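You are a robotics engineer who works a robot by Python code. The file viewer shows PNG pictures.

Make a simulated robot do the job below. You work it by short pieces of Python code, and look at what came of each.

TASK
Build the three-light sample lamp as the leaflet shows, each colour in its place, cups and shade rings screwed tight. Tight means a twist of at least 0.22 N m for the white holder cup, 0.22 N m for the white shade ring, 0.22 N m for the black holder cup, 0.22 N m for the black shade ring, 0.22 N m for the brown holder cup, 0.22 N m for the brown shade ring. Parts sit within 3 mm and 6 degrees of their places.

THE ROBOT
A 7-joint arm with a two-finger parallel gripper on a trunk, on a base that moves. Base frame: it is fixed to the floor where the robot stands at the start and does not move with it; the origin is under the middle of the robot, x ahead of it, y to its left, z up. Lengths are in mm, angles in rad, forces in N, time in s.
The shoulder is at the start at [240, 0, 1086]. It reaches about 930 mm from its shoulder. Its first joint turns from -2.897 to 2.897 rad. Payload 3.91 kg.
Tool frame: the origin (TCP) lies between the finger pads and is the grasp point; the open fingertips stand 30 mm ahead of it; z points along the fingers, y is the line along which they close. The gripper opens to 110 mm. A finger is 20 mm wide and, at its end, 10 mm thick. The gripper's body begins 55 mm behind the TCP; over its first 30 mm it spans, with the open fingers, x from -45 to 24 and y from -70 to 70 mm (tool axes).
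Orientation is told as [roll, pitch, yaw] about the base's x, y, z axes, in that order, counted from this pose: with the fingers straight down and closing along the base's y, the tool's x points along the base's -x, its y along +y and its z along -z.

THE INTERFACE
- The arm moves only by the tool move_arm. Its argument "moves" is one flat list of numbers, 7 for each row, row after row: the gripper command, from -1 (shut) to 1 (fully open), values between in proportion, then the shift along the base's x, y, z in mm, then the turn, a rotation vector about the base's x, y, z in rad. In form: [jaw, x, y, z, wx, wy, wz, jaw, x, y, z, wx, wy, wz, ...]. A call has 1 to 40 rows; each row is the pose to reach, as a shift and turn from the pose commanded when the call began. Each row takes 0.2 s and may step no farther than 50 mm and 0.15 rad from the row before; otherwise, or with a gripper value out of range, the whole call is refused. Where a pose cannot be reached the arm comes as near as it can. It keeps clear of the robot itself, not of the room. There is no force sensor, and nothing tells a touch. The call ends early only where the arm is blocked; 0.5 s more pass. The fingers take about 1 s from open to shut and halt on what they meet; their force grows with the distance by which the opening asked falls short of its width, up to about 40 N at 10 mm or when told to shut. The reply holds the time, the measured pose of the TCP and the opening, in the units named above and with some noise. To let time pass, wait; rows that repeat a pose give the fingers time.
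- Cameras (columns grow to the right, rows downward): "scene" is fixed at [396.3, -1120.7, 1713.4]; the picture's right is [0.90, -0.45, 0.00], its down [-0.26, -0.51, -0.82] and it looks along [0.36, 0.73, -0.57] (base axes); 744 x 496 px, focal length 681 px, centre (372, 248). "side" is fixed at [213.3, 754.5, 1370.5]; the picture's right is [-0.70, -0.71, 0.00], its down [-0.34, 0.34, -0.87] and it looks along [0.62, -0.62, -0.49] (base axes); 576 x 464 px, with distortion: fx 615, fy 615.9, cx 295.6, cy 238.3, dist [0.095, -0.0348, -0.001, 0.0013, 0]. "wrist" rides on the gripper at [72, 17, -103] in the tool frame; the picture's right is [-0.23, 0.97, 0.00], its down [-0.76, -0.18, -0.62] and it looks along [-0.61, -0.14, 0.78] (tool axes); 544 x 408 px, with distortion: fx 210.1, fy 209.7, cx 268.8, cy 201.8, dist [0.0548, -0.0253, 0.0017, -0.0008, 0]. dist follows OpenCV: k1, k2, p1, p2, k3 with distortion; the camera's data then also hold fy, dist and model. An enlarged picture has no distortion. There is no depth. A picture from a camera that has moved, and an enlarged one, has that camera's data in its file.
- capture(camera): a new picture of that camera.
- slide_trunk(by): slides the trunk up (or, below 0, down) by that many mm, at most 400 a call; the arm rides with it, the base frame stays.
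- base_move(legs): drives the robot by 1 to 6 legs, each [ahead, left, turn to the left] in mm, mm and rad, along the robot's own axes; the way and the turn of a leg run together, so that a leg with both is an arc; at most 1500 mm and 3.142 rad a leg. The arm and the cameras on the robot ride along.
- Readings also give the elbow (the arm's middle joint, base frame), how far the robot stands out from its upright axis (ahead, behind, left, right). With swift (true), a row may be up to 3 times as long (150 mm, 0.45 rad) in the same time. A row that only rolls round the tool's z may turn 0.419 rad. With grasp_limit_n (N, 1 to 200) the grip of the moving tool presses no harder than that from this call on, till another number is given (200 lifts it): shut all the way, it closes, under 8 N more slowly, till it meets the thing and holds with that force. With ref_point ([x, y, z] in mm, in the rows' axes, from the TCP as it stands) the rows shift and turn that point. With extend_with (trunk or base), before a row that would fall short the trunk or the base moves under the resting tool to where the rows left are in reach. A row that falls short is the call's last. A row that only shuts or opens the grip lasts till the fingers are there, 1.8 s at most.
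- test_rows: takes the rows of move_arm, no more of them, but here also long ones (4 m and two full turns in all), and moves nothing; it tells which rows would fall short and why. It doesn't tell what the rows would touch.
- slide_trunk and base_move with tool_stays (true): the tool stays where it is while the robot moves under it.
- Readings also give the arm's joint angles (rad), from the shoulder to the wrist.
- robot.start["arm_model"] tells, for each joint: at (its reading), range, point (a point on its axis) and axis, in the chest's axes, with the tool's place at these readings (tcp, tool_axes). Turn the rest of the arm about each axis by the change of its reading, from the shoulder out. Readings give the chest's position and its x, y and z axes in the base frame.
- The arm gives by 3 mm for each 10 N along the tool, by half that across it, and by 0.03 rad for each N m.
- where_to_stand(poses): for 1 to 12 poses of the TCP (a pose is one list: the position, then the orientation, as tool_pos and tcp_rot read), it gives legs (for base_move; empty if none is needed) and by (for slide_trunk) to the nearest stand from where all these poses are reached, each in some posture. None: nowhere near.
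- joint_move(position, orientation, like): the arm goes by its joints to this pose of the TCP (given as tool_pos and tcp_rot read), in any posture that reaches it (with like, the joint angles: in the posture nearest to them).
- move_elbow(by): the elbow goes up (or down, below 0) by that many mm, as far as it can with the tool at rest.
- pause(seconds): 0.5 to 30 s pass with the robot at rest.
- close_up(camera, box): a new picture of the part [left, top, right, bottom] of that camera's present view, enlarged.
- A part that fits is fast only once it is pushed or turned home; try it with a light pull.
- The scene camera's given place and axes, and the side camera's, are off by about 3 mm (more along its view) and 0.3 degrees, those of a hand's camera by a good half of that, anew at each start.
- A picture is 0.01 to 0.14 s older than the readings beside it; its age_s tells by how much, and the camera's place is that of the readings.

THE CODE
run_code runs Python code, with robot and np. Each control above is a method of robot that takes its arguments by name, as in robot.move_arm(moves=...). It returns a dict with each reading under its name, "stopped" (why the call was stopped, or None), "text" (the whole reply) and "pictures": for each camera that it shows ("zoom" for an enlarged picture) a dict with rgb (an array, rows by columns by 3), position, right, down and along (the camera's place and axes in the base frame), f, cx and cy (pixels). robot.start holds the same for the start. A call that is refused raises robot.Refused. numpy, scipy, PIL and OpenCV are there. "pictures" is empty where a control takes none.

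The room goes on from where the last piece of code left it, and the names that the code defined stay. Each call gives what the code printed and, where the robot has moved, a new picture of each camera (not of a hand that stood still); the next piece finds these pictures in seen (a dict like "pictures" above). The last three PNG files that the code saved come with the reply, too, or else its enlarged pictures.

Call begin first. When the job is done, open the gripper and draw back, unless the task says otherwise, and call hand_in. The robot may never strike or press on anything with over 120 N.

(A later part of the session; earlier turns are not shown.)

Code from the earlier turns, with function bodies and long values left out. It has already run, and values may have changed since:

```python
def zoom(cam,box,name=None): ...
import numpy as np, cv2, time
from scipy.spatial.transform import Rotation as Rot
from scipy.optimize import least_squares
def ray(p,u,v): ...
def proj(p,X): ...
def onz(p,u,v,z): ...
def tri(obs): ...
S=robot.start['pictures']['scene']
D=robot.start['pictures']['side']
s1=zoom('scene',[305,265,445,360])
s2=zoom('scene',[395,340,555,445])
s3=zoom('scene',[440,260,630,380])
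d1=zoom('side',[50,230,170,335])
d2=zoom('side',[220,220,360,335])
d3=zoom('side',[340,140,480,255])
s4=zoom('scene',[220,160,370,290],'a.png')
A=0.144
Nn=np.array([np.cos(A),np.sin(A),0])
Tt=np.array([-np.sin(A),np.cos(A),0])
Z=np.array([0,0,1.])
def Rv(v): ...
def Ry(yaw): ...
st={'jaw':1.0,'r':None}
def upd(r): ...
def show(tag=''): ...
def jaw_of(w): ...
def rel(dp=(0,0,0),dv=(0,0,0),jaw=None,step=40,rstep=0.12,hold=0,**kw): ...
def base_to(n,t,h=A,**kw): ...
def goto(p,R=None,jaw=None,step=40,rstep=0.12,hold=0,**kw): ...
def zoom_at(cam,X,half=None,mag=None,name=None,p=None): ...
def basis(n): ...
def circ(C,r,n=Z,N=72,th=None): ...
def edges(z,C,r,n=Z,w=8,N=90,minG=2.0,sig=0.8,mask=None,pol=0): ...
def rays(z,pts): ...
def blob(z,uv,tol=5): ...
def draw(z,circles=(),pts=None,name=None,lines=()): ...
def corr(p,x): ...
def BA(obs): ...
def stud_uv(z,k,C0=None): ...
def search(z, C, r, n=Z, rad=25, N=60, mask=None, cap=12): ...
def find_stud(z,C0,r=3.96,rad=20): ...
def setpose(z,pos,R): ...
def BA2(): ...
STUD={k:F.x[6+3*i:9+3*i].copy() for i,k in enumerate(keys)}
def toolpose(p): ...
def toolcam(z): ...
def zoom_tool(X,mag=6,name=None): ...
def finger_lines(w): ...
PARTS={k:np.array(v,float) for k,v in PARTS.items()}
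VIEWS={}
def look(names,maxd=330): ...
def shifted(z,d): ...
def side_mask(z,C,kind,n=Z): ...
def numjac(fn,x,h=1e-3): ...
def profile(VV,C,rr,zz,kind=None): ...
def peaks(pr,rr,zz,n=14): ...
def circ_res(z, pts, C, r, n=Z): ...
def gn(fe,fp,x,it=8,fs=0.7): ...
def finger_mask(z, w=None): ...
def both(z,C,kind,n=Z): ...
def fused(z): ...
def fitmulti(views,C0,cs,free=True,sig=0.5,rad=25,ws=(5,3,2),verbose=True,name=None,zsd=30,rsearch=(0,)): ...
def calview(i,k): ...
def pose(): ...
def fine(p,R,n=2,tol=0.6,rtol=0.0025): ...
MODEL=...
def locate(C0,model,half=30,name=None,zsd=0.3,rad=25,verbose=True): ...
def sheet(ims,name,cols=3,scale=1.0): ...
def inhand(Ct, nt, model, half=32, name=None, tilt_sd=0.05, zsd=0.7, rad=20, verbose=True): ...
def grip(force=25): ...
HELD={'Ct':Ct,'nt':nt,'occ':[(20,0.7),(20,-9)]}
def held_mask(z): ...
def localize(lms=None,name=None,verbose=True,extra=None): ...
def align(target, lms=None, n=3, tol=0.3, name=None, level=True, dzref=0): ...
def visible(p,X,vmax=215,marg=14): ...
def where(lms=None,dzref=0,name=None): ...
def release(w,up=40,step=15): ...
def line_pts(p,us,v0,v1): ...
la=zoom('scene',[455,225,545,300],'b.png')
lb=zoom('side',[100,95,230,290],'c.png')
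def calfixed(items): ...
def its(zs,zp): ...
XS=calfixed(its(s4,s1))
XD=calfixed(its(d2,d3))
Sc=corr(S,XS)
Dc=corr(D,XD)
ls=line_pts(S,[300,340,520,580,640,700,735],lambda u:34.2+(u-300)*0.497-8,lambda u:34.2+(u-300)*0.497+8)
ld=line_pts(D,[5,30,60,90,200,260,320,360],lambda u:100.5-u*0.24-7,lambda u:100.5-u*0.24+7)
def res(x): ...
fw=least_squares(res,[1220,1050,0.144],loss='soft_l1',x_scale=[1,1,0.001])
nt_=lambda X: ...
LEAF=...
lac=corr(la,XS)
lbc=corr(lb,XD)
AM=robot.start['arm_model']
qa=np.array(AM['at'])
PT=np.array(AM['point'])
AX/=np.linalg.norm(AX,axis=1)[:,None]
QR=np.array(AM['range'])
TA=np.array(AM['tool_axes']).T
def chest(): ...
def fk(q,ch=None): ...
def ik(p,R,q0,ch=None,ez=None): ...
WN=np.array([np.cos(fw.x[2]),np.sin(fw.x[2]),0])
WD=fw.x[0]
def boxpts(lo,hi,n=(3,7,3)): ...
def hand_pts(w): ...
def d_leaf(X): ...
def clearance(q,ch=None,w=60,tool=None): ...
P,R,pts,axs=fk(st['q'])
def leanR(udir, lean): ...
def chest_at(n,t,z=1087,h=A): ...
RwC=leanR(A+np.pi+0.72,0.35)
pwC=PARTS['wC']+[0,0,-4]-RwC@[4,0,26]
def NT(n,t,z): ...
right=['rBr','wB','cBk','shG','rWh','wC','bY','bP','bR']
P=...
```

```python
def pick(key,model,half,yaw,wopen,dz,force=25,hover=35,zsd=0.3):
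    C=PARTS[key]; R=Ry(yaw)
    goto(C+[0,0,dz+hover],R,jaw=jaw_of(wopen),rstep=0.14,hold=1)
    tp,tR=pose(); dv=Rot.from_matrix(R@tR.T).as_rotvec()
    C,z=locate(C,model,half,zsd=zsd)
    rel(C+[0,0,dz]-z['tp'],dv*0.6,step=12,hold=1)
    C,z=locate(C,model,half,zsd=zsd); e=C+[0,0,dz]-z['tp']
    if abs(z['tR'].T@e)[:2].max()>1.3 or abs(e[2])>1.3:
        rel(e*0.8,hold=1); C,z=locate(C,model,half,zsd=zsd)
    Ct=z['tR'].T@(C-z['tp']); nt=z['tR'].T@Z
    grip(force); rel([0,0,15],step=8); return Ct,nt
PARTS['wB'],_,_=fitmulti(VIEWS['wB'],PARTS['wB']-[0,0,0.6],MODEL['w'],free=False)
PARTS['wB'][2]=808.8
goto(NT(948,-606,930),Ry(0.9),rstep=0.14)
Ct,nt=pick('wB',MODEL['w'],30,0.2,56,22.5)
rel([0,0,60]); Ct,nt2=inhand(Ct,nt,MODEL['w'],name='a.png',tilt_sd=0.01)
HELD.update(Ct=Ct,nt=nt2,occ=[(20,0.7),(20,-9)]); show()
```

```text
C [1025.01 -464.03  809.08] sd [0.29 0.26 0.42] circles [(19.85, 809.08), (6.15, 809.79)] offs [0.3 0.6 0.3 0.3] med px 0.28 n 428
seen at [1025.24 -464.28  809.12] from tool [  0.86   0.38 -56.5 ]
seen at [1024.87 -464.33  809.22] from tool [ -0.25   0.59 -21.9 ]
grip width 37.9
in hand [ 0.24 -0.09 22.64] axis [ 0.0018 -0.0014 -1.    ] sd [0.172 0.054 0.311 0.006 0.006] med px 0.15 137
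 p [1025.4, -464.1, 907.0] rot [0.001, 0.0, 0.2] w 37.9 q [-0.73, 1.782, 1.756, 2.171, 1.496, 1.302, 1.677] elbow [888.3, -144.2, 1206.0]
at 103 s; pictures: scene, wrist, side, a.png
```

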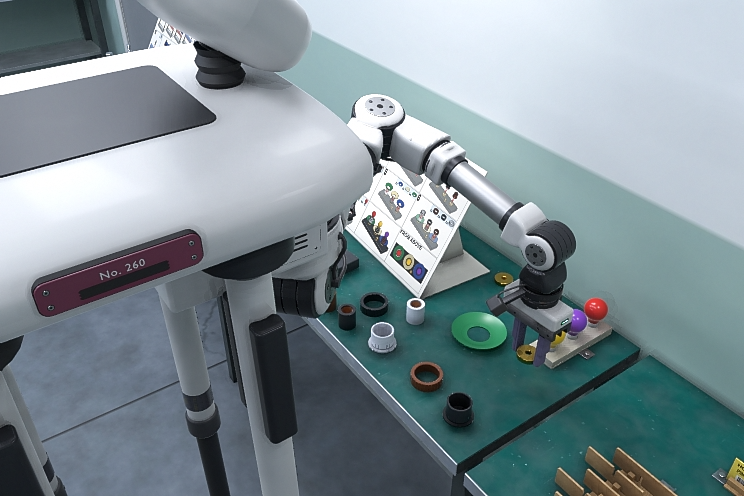

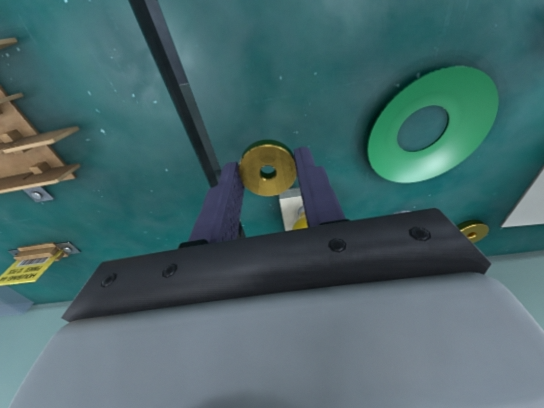

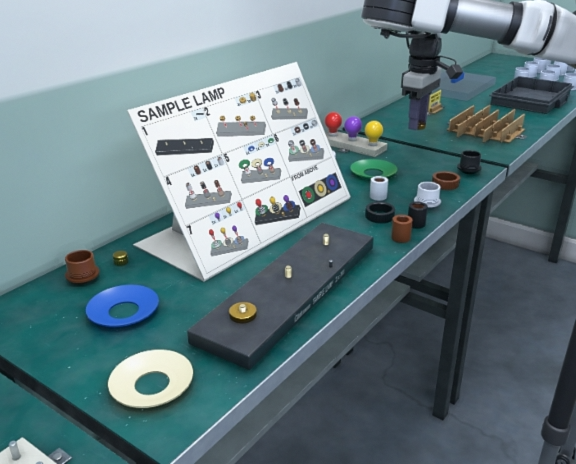

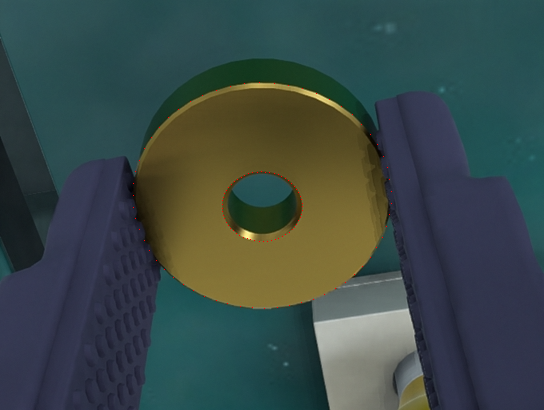

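```python
goto(NT(880,-300,940),Ry(1.8),rstep=0.14); show()
goto(np.r_[STUD['M'][:2],905],Ry(3.38),rstep=0.14); show(); print(clearance(st['q']))
def approach(target,lms=None,dzref=0,tol=0.6,n=3,name=None,tiltgain=0.6,step=10):
    # come to target with the held part; the tilt is corrected once, with the first move
    for i in range(n+1):
        tp,tR=localize(lms,name=name); ax=tR@HELD['nt']; P=tp+tR@HELD['Ct']+ax*dzref; e=np.array(target)-P; dv=np.cross(ax,Z)
        print('err',np.round(e,2),'tilt',np.round(dv[:2],4))
        if (np.linalg.norm(e[:2])<tol and abs(e[2])<1.5) or i==n: break
        big=np.linalg.norm(e)>4
        g=tiltgain if (i==0 and np.linalg.norm(dv)>0.005) or np.linalg.norm(dv)>0.012 else 0
        if np.linalg.norm(dv)>0.02: g=0.9
        rel(e*(1 if big else 0.7),dv*g,hold=1,ref_point=[float(v) for v in P-tp],step=step)
    return e
e=approach(np.r_[STUD['M'][:2],845.3+9+3],name='a.png')
```

```text
p [913.0, -170.7, 939.8] rot [-0.001, 0.0, 1.801] w 37.9 q [-1.667, 1.854, 1.682, 2.307, 1.431, 1.3, 0.881] elbow [583.6, -46.7, 1234.2]
 p [820.6, 166.0, 904.7] rot [0.001, 0.001, -2.903] w 37.9 q [-1.777, 1.759, 1.873, 1.429, 1.333, 1.302, 0.318] elbow [542.4, -48.9, 1194.5]
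(('cam', 107), ('cam', 250))
loc ['L', 'R', 'P'] corr [ 0.9  -0.27  0.29] sd [0.07 0.1  0.06] med px 0.24 | err [ -0.25   1.33 -24.37] tilt [ 0.001  -0.0005]
loc ['L', 'R', 'P'] corr [ 1.08 -0.19 -0.46] sd [0.05 0.09 0.04] med px 0.21 | err [-0.99 -0.85 -0.29] tilt [0.0021 0.0009]
loc ['L', 'R', 'P'] corr [0.69 0.31 0.18] sd [0.05 0.09 0.04] med px 0.21 | err [-0.5   0.1  -0.26] tilt [0.0016 0.0005]
at 110 s; pictures: scene, wrist, side, a.png
```

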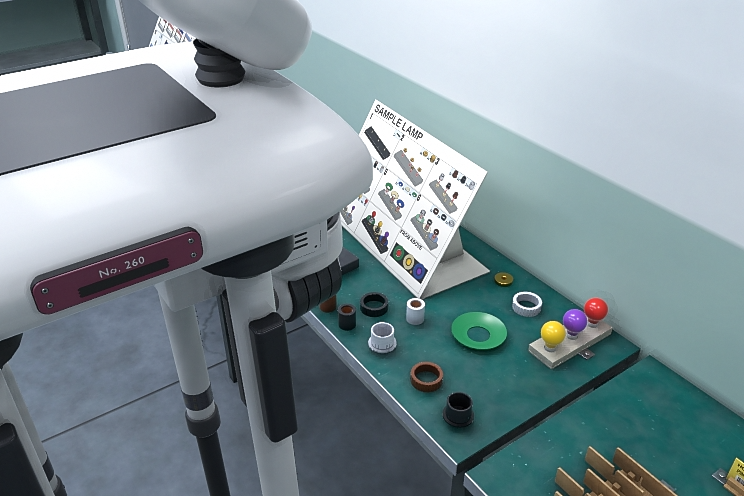

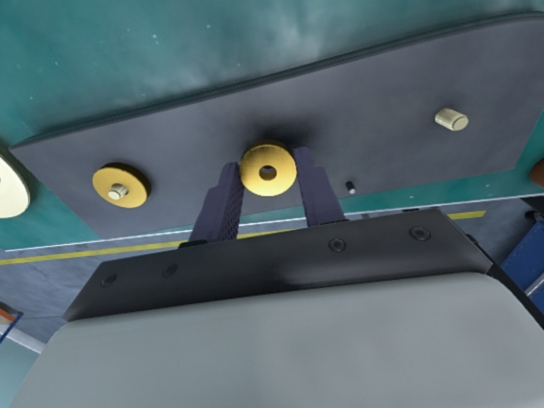

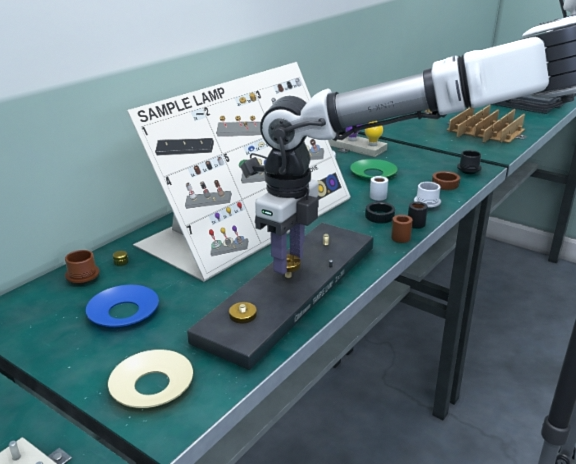

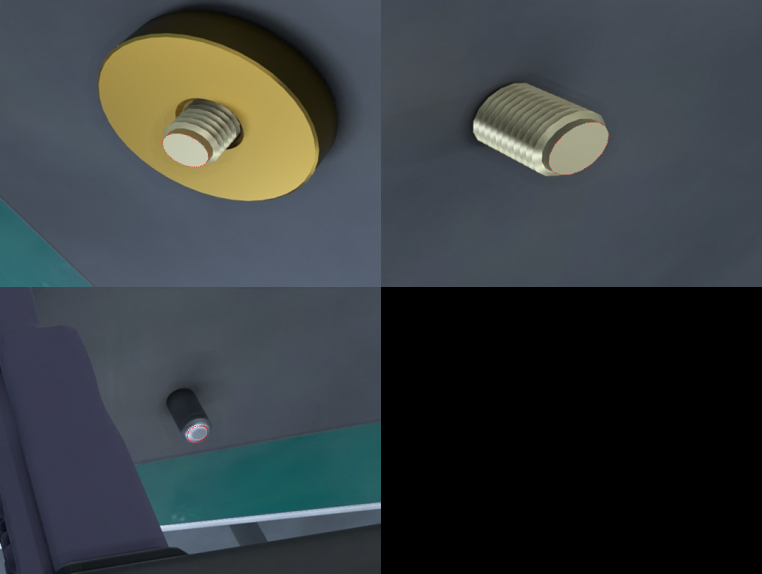

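```python
rel([-0.3,0,-8],step=2,hold=1); P=where(['L','R'])
if P[2]<851:
    rel([0,0,836.7-P[2]],step=3,hold=1); P=where(['L','R'])
    if P[2]<838.5:
        release(56,45); show()
        C,z=locate(np.r_[STUD['M'][:2],836.7],MODEL['w'][:1],name='a.png')
```

```text
loc ['L', 'R'] corr [ 0.03 -0.21  0.01] sd [0.05 0.11 0.04] med px 0.18 | part at [821.95 166.55 849.74] tilt [-0.0005  0.0017]
loc ['L', 'R'] corr [ 0.31 -0.92  0.34] sd [0.04 0.1  0.04] med px 0.15 | part at [822.4  166.62 837.37] tilt [-0.      0.0024]
 p [820.2, 167.9, 905.1] rot [0.001, 0.001, -2.904] w 55.9 q [-1.777, 1.759, 1.874, 1.424, 1.332, 1.302, 0.325] elbow [542.9, -48.8, 1195.4]
seen at [821.21 167.47 836.78] from tool [  0.3    0.14 -67.83]
at 115 s; pictures: scene, wrist, side, a.png
```

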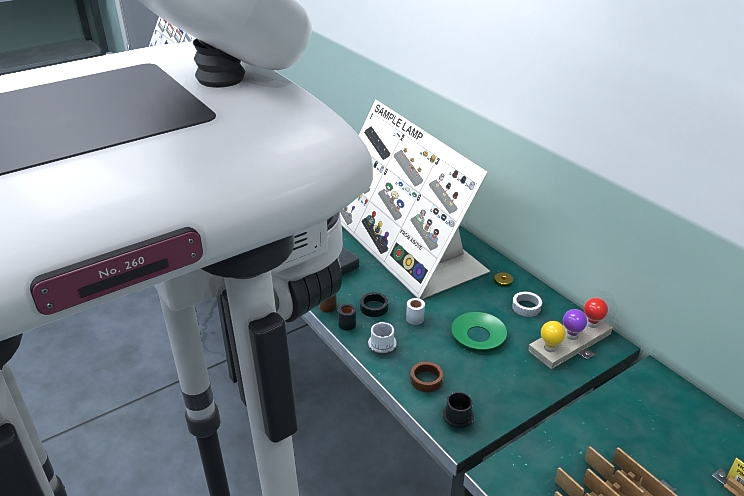

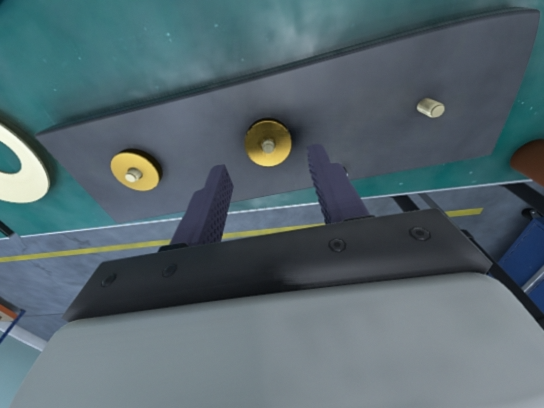

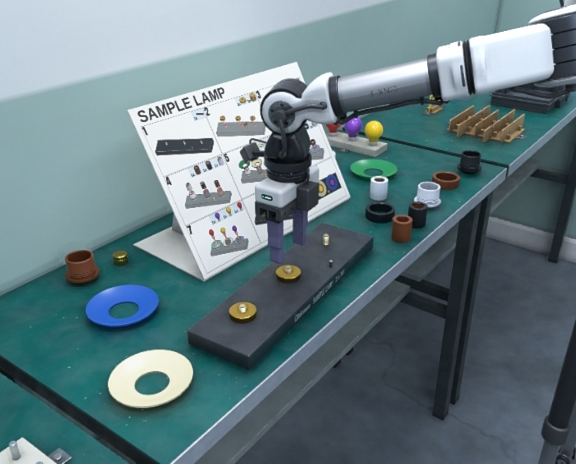

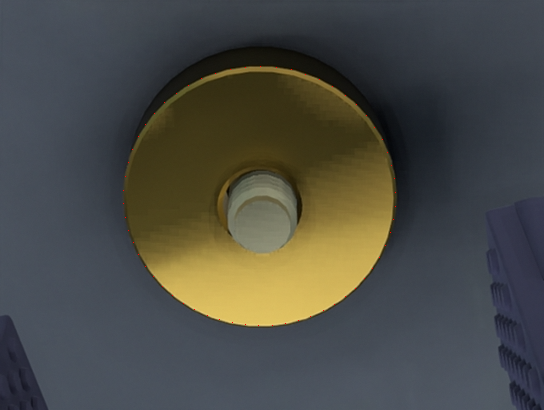

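```python
from scipy.spatial.transform import Slerp
def safe_goto(p,R,jaw=None,ds=35,minc=12,verbose=True):
    p0=st['p'].copy(); R0_=st['R'].copy(); dp=np.array(p)-p0; dv=Rot.from_matrix(R@R0_.T).as_rotvec()
    n=int(max(1,np.ceil(np.linalg.norm(dp)/ds),np.ceil(np.linalg.norm(dv)/0.25))); worst=[999,999]
    for k in range(1,n+1):
        pk=p0+dp*k/n; Rk=Rv(dv*k/n)@R0_; q,e=ik(pk,Rk,st['q']); c=clearance(q,w=st['w'])
        if min(c[0][1],c[1][1])<minc or e>2: print('HALT before step',k,n,c,e); return False
        r=rel(dp/n,dv/n,jaw,step=20,rstep=0.1); c=clearance(st['q'],w=st['w']); worst=[min(worst[0],c[0][1]),min(worst[1],c[1][1])]
        if r['stopped']: return False
    if verbose: print('ok',c,'least',worst,'elbow',nt_(np.array(st['r']['elbow'])),'q',st['q'])
    return True
rel([0,0,40]); goto(NT(880,-300,950),Ry(1.9),rstep=0.14)
RwC=leanR(A+np.pi+0.72,0.35); PARTS['wC'][2]=808.8
def leanpose(C,R,zpt,pt): return np.r_[C[:2],zpt]-R@np.array(pt,float)
pwC=leanpose(PARTS['wC'],RwC,803.2,[4,0,30])
goto(NT(960,-470,960),RwC); show(); upd(robot.move_elbow(by=60)); show()
ok=safe_goto(pwC-90*RwC[:,2]+[0,-20,0],RwC)
print(look(['wC','rWh','bR','bP','bY','shG']))
if ok: ok=safe_goto(pwC-40*RwC[:,2],RwC)
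print(look(['wC','rWh','bR','bP','bY','shG']))
C,z=locate(PARTS['wC'],MODEL['w'],name='a.png')
zoom('scene',[420,130,600,330],'b.png'); zoom('side',[260,0,420,170],'c.png')
```

```text
p [1018.2, -325.3, 960.2] rot [-0.001, -0.35, 0.865] w 55.9 q [-1.063, 1.923, 1.665, 2.363, 1.707, 1.408, 1.094] elbow [786.6, -90.2, 1256.9]
 p [1018.2, -325.2, 960.4] rot [-0.001, -0.35, 0.865] w 55.9 q [-1.04, 2.086, 1.742, 2.365, 1.646, 1.244, 1.075] elbow [783.6, -113.6, 1308.2]
ok (('body', 36), ('body', 49)) least [36, 49] elbow [ 802.4 -208.3 1202.1] q [-0.96   1.787  1.801  1.876  1.787  1.312  1.457]
['wC', 'rWh']
ok (('body', 21), ('body', 31)) least [21, 31] elbow [ 802.1 -203.  1178.8] q [-0.962  1.717  1.881  1.784  1.855  1.234  1.524]
['wC', 'rWh']
seen at [1176.33 -192.68  809.24] from tool [ 11.7   16.23 -61.04]
at 128 s; pictures: scene, wrist, side, a.png, b.png, c.png
```

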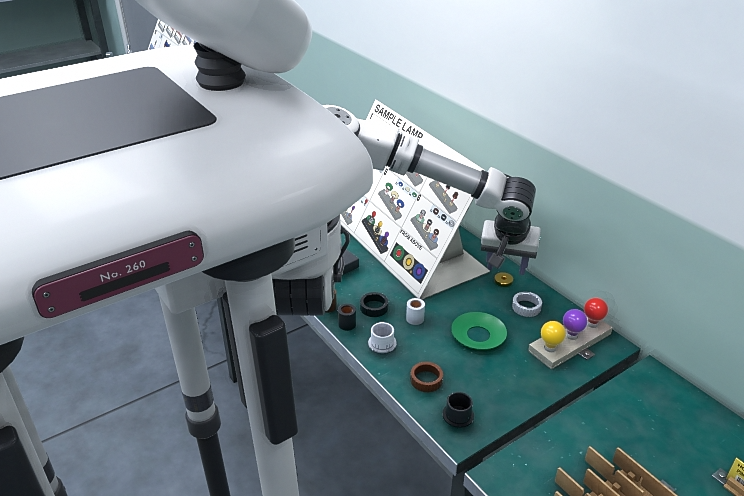

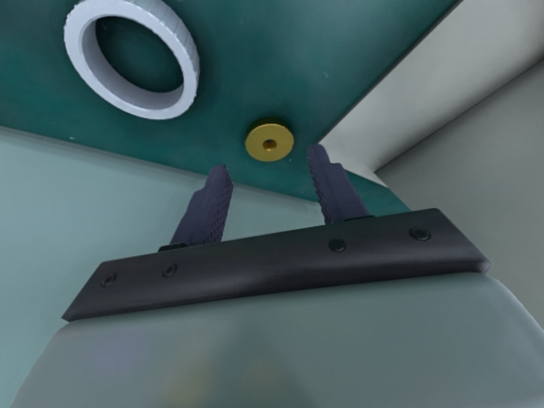

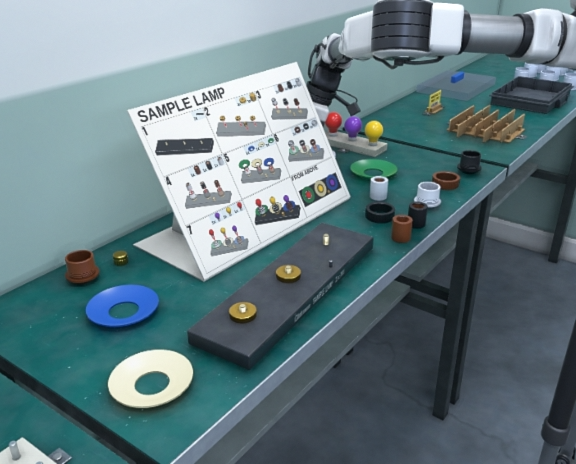

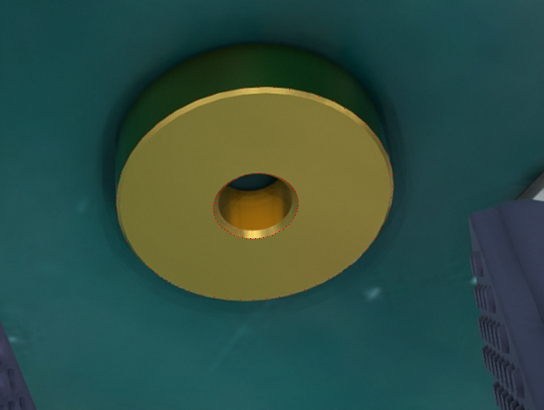

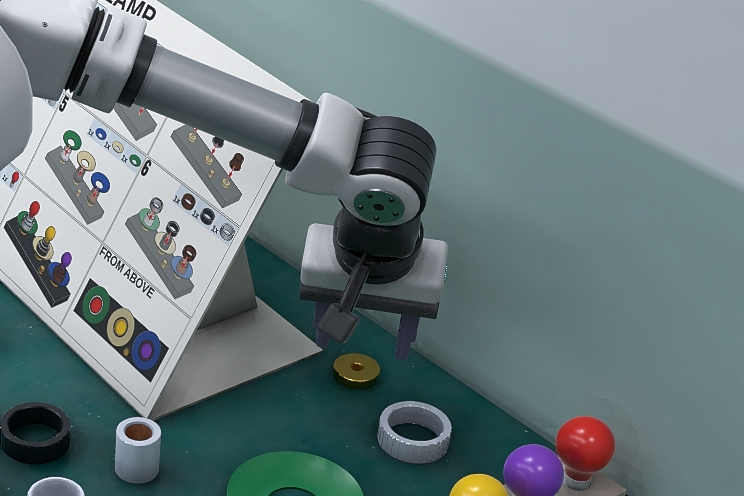

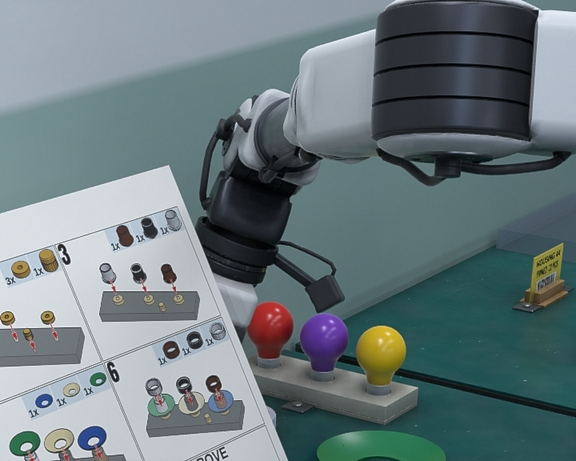

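```python
upd(robot.move_elbow(by=75)); show(); print(clearance(st['q']))
rel(jaw=jaw_of(52))
C,z=locate(C,MODEL['w']); C[2]=C[2]
tgt=leanpose(C,RwC,C[2]-5.6,[4,0,30]); d=tgt-z['tp']
ok=safe_goto(st['p']+d+10*(-RwC[:,2]),RwC)
C,z=locate(C,MODEL['w']); tgt=leanpose(C,z['tR'],C[2]-5.6,[4,0,30]); rel(tgt-z['tp'],step=5,hold=1); print(clearance(st['q']))
C,z=locate(C,MODEL['w'],name='a.png'); Ct=z['tR'].T@(C-z['tp']); nt=z['tR'].T@Z; print(Ct,nt,'low corner',z['tp']+z['tR']@[10,0,30])
zoom('scene',[440,160,570,320],'b.png')
```

```text
p [1164.1, -207.5, 870.5] rot [-0.001, -0.349, 0.861] w 55.9 q [-0.869, 1.923, 2.089, 1.785, 1.698, 1.011, 1.47] elbow [839.1, -119.6, 1244.2]
(('body', 20), ('body', 32))
seen at [1176.23 -193.24  809.48] from tool [ 11.45  16.36 -61.38]
ok (('fore', 30), ('body', 26)) least [30, 26] elbow [ 819.9 -229.2 1216.1] q [-0.874  1.84   2.086  1.742  1.765  1.026  1.475]
seen at [1175.45 -193.96  809.18] from tool [  6.99   7.32 -33.39]
(('fore', 25), ('body', 23))
seen at [1176.1  -192.95  809.21] from tool [  4.39   5.44 -24.03]
[ 1.6306  0.1653 24.9706] [-0.3411 -0.0002 -0.94  ] low corner [1172.2493 -197.7506  801.6233]
at 132 s; pictures: scene, wrist, side, a.png, b.png
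```

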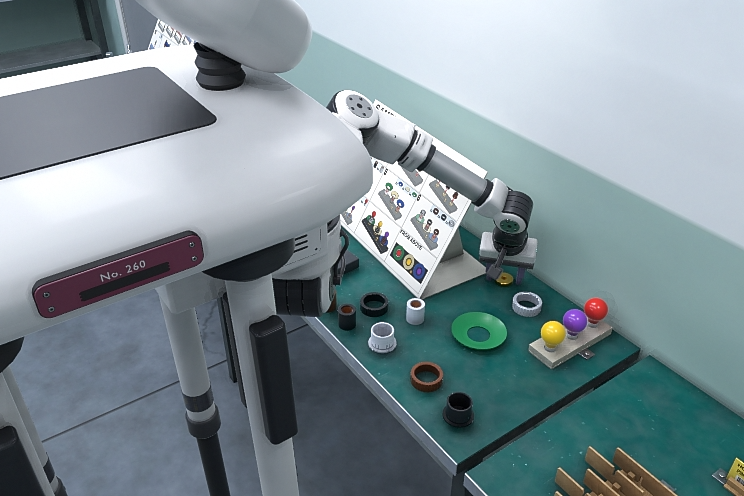

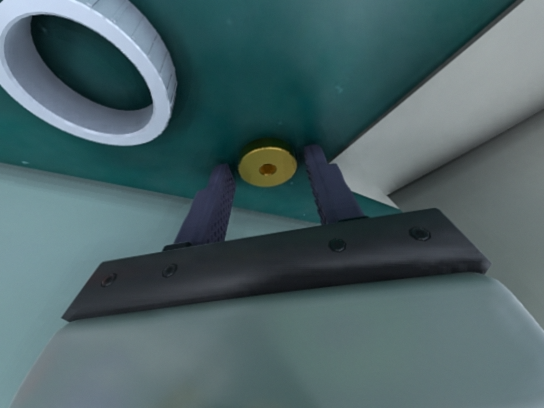

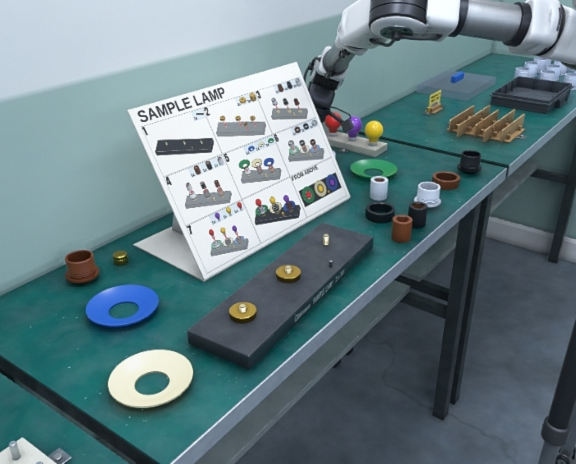

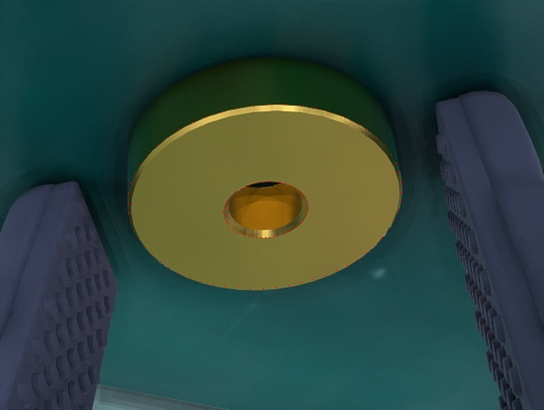

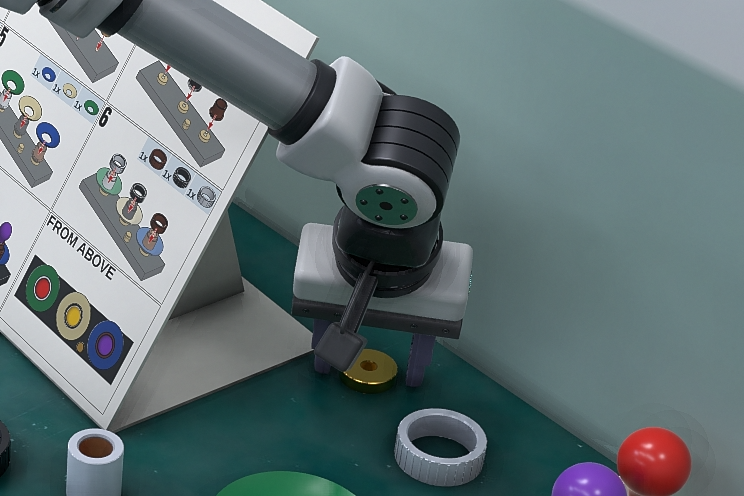

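```python
grip(25); rel([0,0,6],step=6)
Ct,nt2=inhand(Ct,nt,MODEL['w'],tilt_sd=0.03)
ok=safe_goto(pwC-45*RwC[:,2]+[0,-10,0],RwC) and safe_goto(pwC-90*RwC[:,2]+[0,-30,0],RwC) and safe_goto(NT(960,-470,950),RwC)
Ct,nt2=inhand(Ct,nt,MODEL['w'],tilt_sd=0.03,name='a.png'); show()
```

```text
grip width 37.8
in hand [ 1.33 -0.22 25.33] axis [-0.328   0.0025 -0.9447] sd [0.252 0.072 0.46  0.005 0.005] med px 0.37 152
ok (('body', 25), ('body', 36)) least [25, 29] elbow [ 814.2 -229.5 1236.7] q [-0.883  1.902  2.037  1.806  1.717  1.063  1.461]
ok (('body', 44), ('body', 50)) least [35, 43] elbow [ 809.2 -233.2 1250.3] q [-0.899  1.929  1.92   1.885  1.696  1.178  1.403]
ok (('fing', 132), ('body', 197)) least [58, 81] elbow [ 770.8 -197.2 1246.7] q [-1.054  1.887  1.695  2.368  1.754  1.414  1.075]
in hand [ 1.27 -0.22 25.46] axis [-0.3276  0.0021 -0.9448] sd [0.252 0.07  0.46  0.005 0.005] med px 0.41 153
 p [1017.2, -327.7, 947.1] rot [-0.003, -0.348, 0.866] w 37.8 q [-1.054, 1.887, 1.695, 2.368, 1.754, 1.414, 1.075] elbow [791.1, -84.5, 1246.7]
at 142 s; pictures: scene, wrist, side, a.png
```

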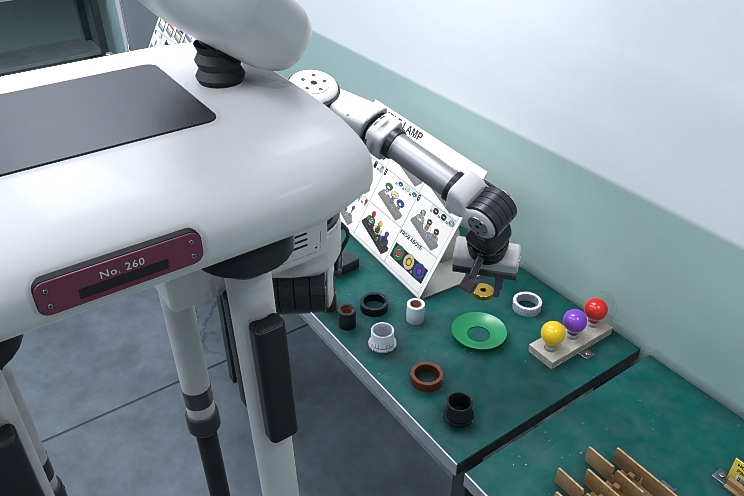

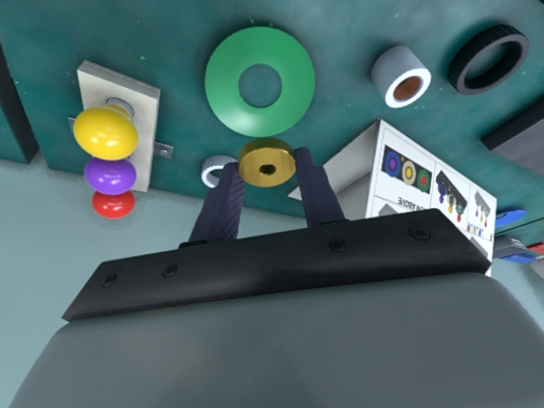

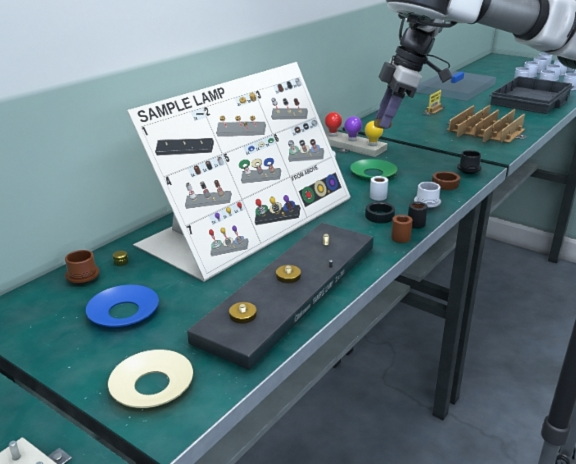

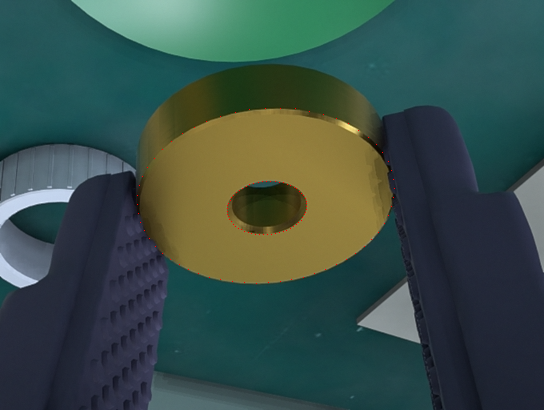

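```python
n_=np.array([-0.335,0.001,-0.942]); HELD.update(Ct=np.array([1.45,-0.2,25.2]),nt=n_/np.linalg.norm(n_),occ=[(20,0.7),(20,-9)])
Rr=leanR(np.pi+0.55,0.342)
ok=safe_goto(NT(850,-380,945),Rr,ds=60) and safe_goto(np.r_[STUD['R'][:2],885]-Rr@HELD['Ct'],Rr,ds=60)
e=approach(np.r_[STUD['R'][:2],845.3+9+3],name='a.png')
```

```text
HALT before step 2 3 (('fing', 115), ('body', 265)) 14.875419608068771
no landmark
err [-131.93  344.27  -66.39] tilt [-0.0034 -0.0009]
loc ['M', 'P'] corr [-0.78 -0.84  0.41] sd [0.12 0.21 0.21] med px 0.32 | err [1.42 0.19 0.11] tilt [-0.0028 -0.0006]
loc ['M', 'P'] corr [-0.65 -0.83  0.4 ] sd [0.1  0.28 0.27] med px 0.62 | err [0.31 0.11 0.62] tilt [-0.0042 -0.0007]
at 151 s; pictures: scene, wrist, side, a.png
```

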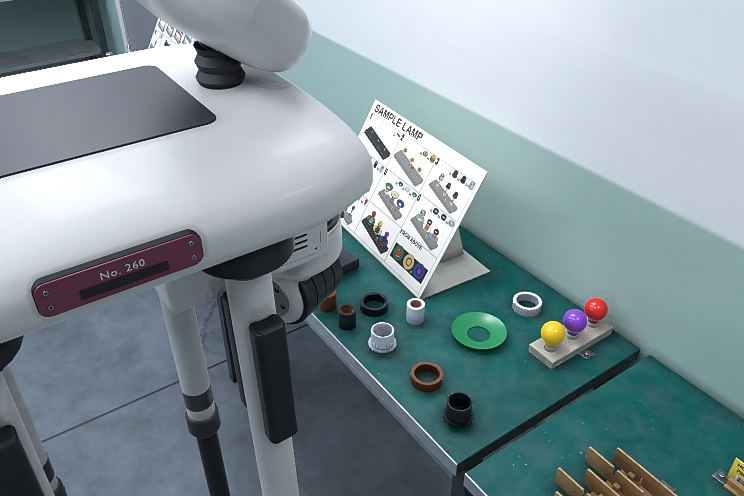

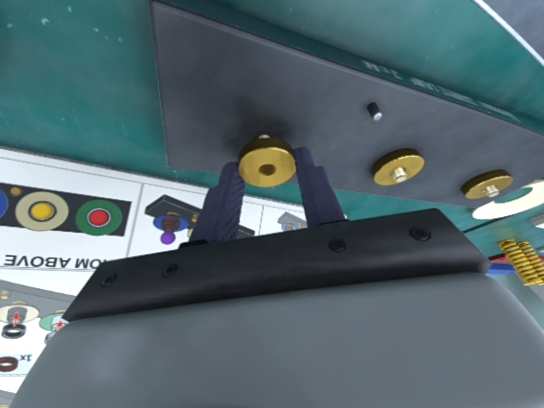

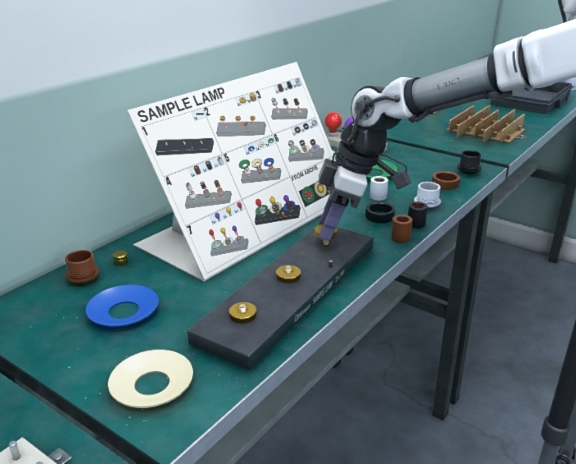

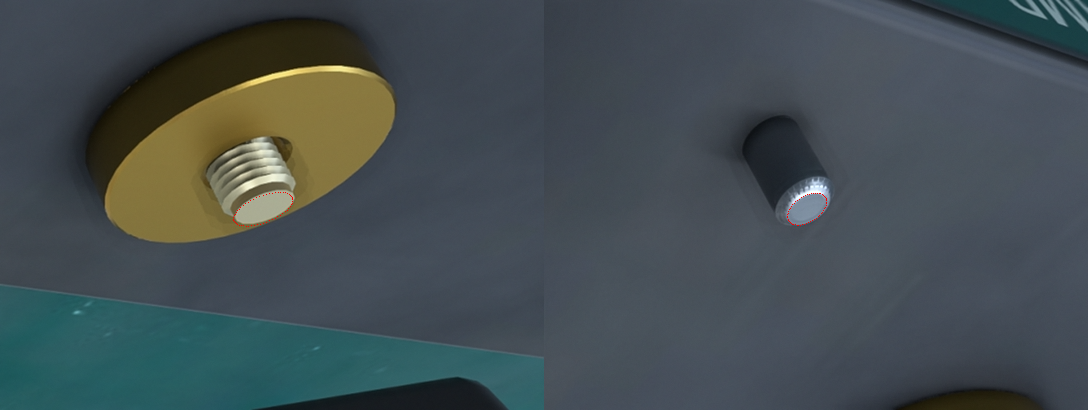

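```python
def approach(target,lms=None,dzref=0,tol=0.6,n=3,name=None,tiltgain=0.6,step=10):
    for i in range(n+1):
        tp,tR=localize(lms,name=name); ax=tR@HELD['nt']; P=tp+tR@HELD['Ct']+ax*dzref; e=np.array(target)-P; dv=np.cross(ax,Z)
        print('err',np.round(e,2),'tilt',np.round(dv[:2],4))
        assert np.linalg.norm(e[:2])<12 and abs(e[2])<90,'too far for approach'
        if (np.linalg.norm(e[:2])<tol and abs(e[2])<1.5) or i==n: break
        big=np.linalg.norm(e)>4
        g=tiltgain if (i==0 and np.linalg.norm(dv)>0.005) or np.linalg.norm(dv)>0.012 else 0
        if np.linalg.norm(dv)>0.02: g=0.9
        rel(e*(1 if big else 0.7),dv*g,hold=1,ref_point=[float(v) for v in P-tp],step=step)
    return e
zoom_at('side',STUD['R']+[0,0,5],mag=6,name='b.png')
rel([0.1,0,-7],step=2,hold=1); P=where(['M','P'])
if P[2]<851.5:
    rel([0,0,837-P[2]],step=3,hold=1); P=where(['M','P'])
    if P[2]<839:
        release(56,45); show()
        C,z=locate(np.r_[STUD['R'][:2],836.7],MODEL['w'][:1],name='a.png')
zoom('side',[340,140,480,255],'c.png')
```

```text
loc ['M', 'P'] corr [-0.36 -0.08  0.01] sd [0.12 0.35 0.33] med px 0.48 | part at [851.17  45.87 848.79] tilt [ 0.0012 -0.0033]
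loc ['M', 'P'] corr [-0.68  0.03  0.25] sd [0.12 0.24 0.2 ] med px 0.18 | part at [851.48  45.86 838.45] tilt [ 0.0011 -0.0035]
 p [845.9, 41.8, 907.3] rot [0.003, -0.343, 0.759] w 56.1 q [-2.011, 1.868, 1.855, 2.094, 1.698, 0.918, 2.386] elbow [469.6, -83.6, 1231.5]
seen at [851.21  46.13 836.99] from tool [  5.25   4.7  -70.54]
at 156 s; pictures: scene, wrist, side, b.png, a.png, c.png
```

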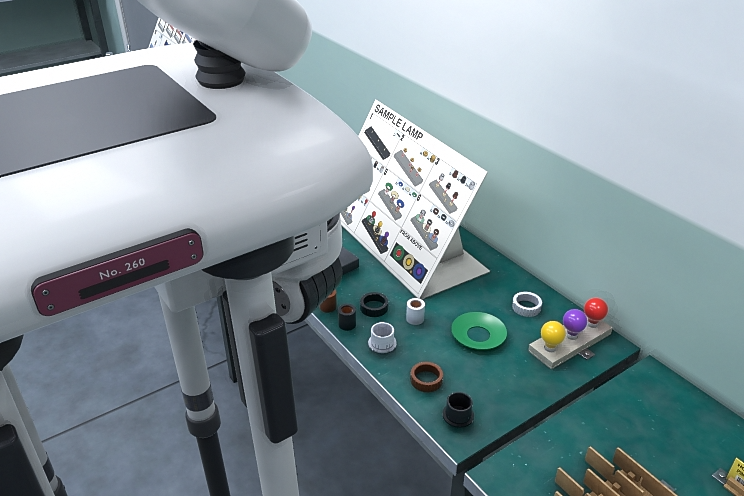

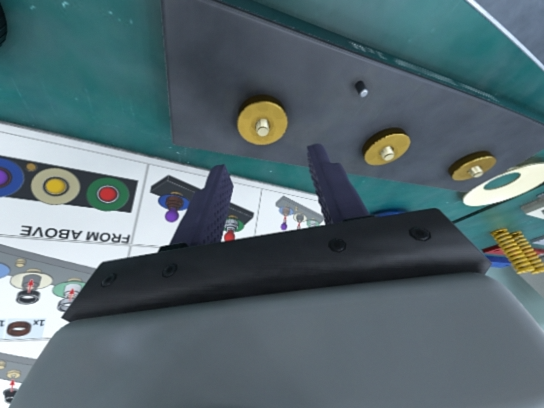

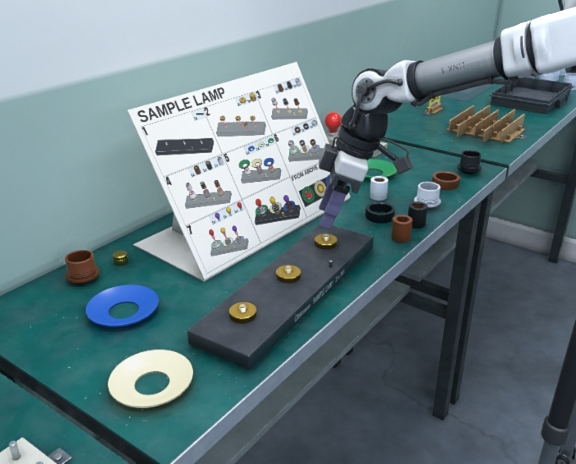

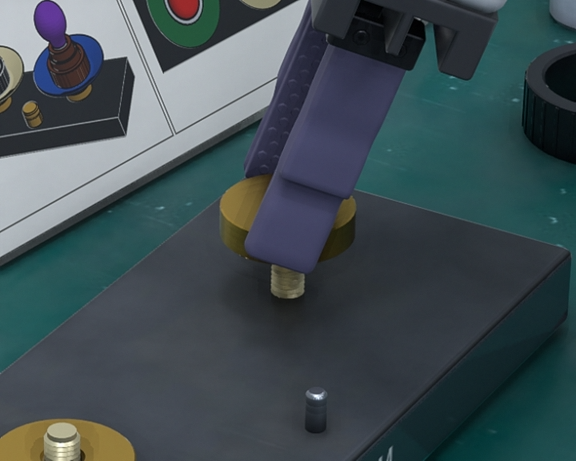

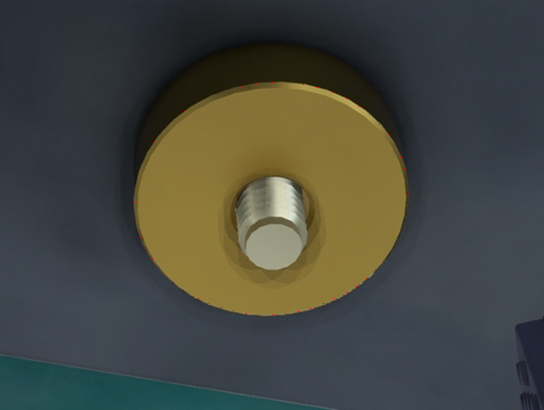

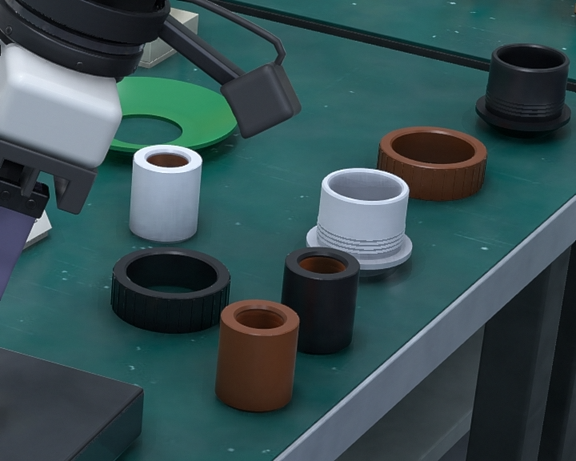

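```python
goto(NT(830,-150,990),Ry(0.4),jaw=1.0); show(); print(clearance(st['q']))
base_to(320,0); show()
left=['knob','cBr','shB','shC']
for P,R in [(NT(860,330,930),Ry(0.3)),(NT(900,300,930),Ry(1.2)),(NT(1010,260,930),Ry(0.1)),(NT(1060,250,930),leanR(A+np.pi-0.72,0.35))]:
    ok=safe_goto(P,R,ds=70)
    if not ok: break
    print(look(left))
sheet([z['rgb'] for z in VIEWS.get('knob',[])+VIEWS.get('cBr',[])],'a.png',cols=2)
sheet([z['rgb'] for z in VIEWS.get('shB',[])+VIEWS.get('shC',[])],'b.png',cols=3,scale=0.7)
```

```text
p [841.8, -29.0, 991.0] rot [0.001, -0.005, 0.402] w 110.2 q [-1.969, 1.855, 1.569, 2.093, 1.323, 1.428, 2.782] elbow [485.3, -77.4, 1237.7]
(('fing', 164), ('j6', 316))
base [322.1, 40.4, 0.152]
 p [763.0, 443.5, 990.2] rot [-0.002, -0.005, 0.406] w 110.2 q [-1.967, 1.855, 1.571, 2.091, 1.323, 1.426, 2.78] elbow [406.0, 391.9, 1235.9]
ok (('fing', 195), ('j6', 274)) least [195, 274] elbow [ 505.3  349.  1201.8] q [-1.819  1.772  1.702  2.009  1.442  1.368  2.829]
['shC']
ok (('fing', 158), ('body', 218)) least [158, 218] elbow [ 549.2  350.4 1215.9] q [-1.691  1.815  1.735  1.986  1.41   1.328  1.838]
['shB', 'shC']
ok (('fing', 78), ('j6', 123)) least [78, 123] elbow [ 658.9  342.  1185.7] q [-1.379  1.726  1.709  1.735  1.431  1.41   2.864]
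['shB']
HALT before step 1 4 (('fing', 71), ('box', 124)) 7.010763375078631
Traceback (most recent call last):
  File "code42", line 9, in <module>
    sheet([z['rgb'] for z in VIEWS.get('knob',[])+VIEWS.get('cBr',[])],'a.png',cols=2)
    ~~~~~^^^^^^^^^^^^^^^^^^^^^^^^^^^^^^^^^^^^^^^^^^^^^^^^^^^^^^^^^^^^^^^^^^^^^^^^^^^^^
  File "code25", line 5, in sheet
    h=max(i.shape[0] for i in ims);w=max(i.shape[1] for i in ims); rows=int(np.ceil(len(ims)/cols)); o=np.zeros((rows*h,cols*w,3),np.uint8)
ValueError: max() iterable argument is empty
at 173 s; pictures: scene, wrist, side, 502_zoom.png, 503_zoom.png, 510_zoom.png
```

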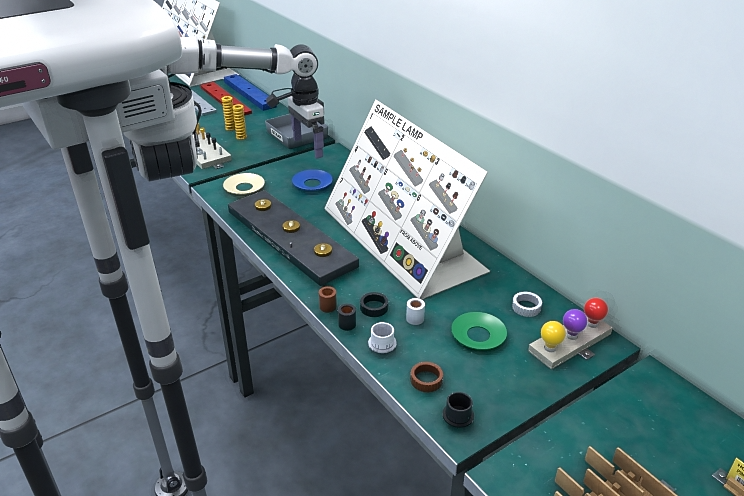

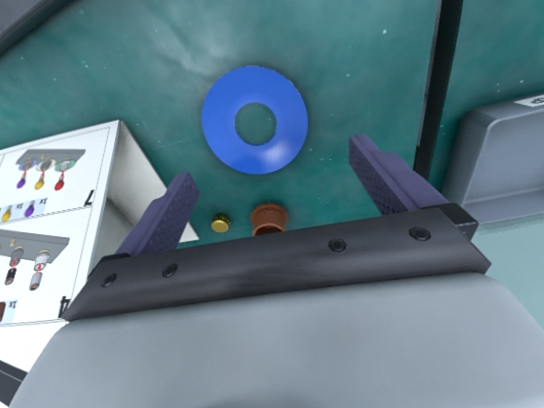

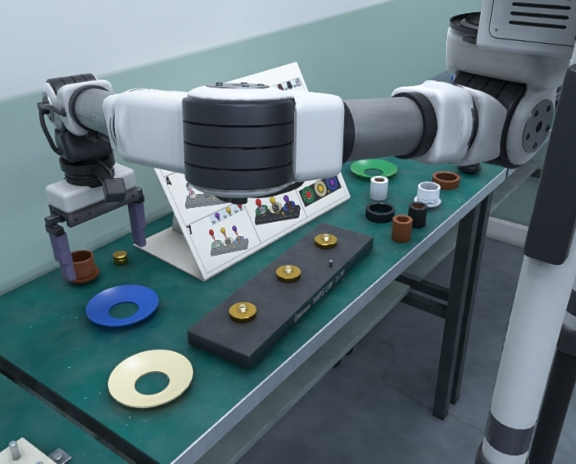

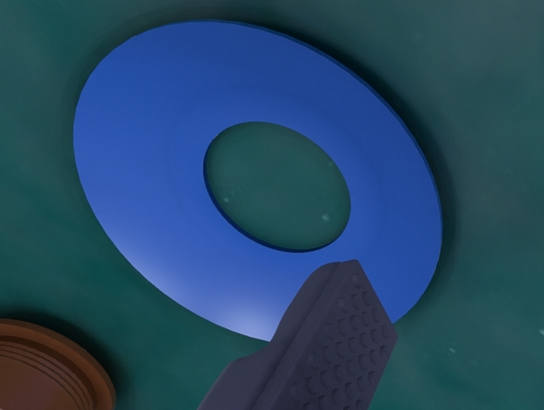

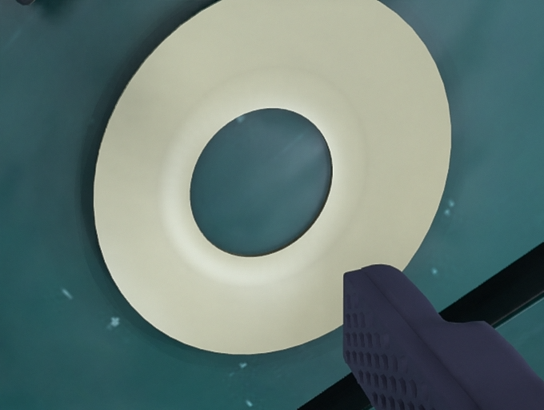

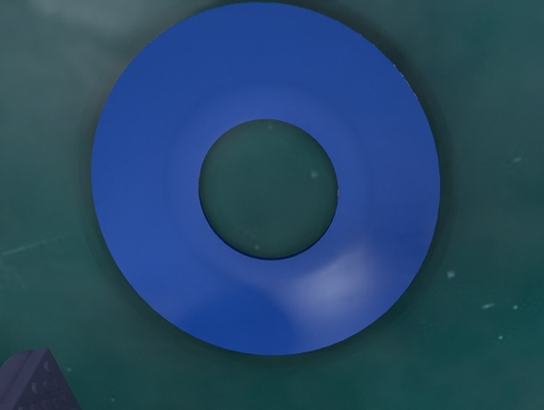

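```python
for ua in (0.72,0.55):
  Rk=leanR(A+np.pi-ua,0.35); pk=leanpose(PARTS['knob'],Rk,805,[3,0,30])
  for t in (0,-100,200,350):
    for q7 in (2.8,-2.8):
        ch=chest_at(320,t,1117); q0=st['q'].copy(); q0[6]=q7; q,e=ik(pk,Rk,q0,ch,1200)
        if e<2: print(ua,t,np.round(q,2),round(e,1),nt_(fk(q,ch)[2][3]),clearance(q,ch,40))
for k in ['shB','shC','shG']:
    C,cc,VV=fitmulti(VIEWS[k],np.r_[PARTS[k][:2],802],[(22.6,0,None)],rsearch=(0,0.5,1))
    rr=np.arange(20,62,0.2); zz=np.arange(795,822,0.2); print(k,peaks(profile(VV,C,rr,zz),rr,zz,6)); PARTS[k]=C
```

```text
0.72 0 [-1.05  1.85  2.12  1.59  1.08  0.72 -2.68] 0.0 [ 760.1  289.8 1199.7] (('body', 13), ('body', 23))
0.72 -100 [-1.08  1.86  2.22  1.39  0.8   0.77 -2.3 ] 0.0 [ 748.9  197.2 1199.5] (('body', 13), ('body', 23))
0.72 200 [-0.77  1.85  2.07  1.75  1.43  0.7   2.96] 0.0 [ 833.4  421.9 1199.8] (('body', 13), ('body', 23))
0.72 200 [-0.5   2.14  2.5   1.75  0.8   0.35 -2.98] 0.5 [ 850.2  333.  1287.1] (('body', 14), ('body', 23))
0.72 350 [-0.44  1.85  2.09  1.68  1.5   0.73  2.65] 0.0 [ 890.8  470.7 1199.8] (('body', 13), ('body', 23))
0.55 0 [-1.07  1.85  2.1   1.64  1.21  0.7  -2.96] 0.0 [ 756.2  292.4 1199.8] (('body', 9), ('body', 33))
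0.55 -100 [-1.11  1.86  2.19  1.45  0.93  0.72 -2.57] 0.0 [ 741.1  202.  1199.6] (('body', 9), ('body', 33))
0.55 200 [-0.77  1.85  2.06  1.78  1.55  0.73  2.68] 0.0 [ 834.5  420.5 1199.8] (('body', 9), ('body', 33))
0.55 350 [-0.42  1.85  2.08  1.69  1.59  0.77  2.39] 0.0 [ 892.4  466.1 1199.8] (('body', 9), ('body', 33))
C [963.26 387.8  803.24] sd [0.96 0.36 1.81] circles [(22.58, 803.24)] offs [0.5 0.5] med px 0.05 n 128
shB [(22.6, 802.6, 2.45), (22.8, 802.6, 2.45), (22.2, 803.2, 2.45), (22.8, 803.0, 2.45), (22.6, 803.0, 2.45), (22.4, 803.0, 2.45)]
C [792.91 447.77 802.22] sd [0.4  0.46 1.55] circles [(22.67, 802.22)] offs [0.1 0.1] med px 0.06 n 128
shC [(22.6, 801.2, 2.45), (22.8, 802.2, 2.45), (22.6, 802.2, 2.45), (22.4, 801.8, 2.45), (22.6, 801.6, 2.45), (22.8, 801.6, 2.45)]
C [1031.58 -312.82  801.37] sd [0.42 0.44 0.82] circles [(22.79, 801.37)] offs [0.3 0.6 0.3 0.4] med px 0.14 n 224
shG [(22.6, 801.0, 2.21), (22.4, 800.0, 2.13), (54.0, 812.2, 1.93), (58.2, 806.8, 1.2), (57.0, 808.6, 1.17), (57.0, 801.2, 0.95)]
at 173 s; pictures: none, as the robot has not moved
```

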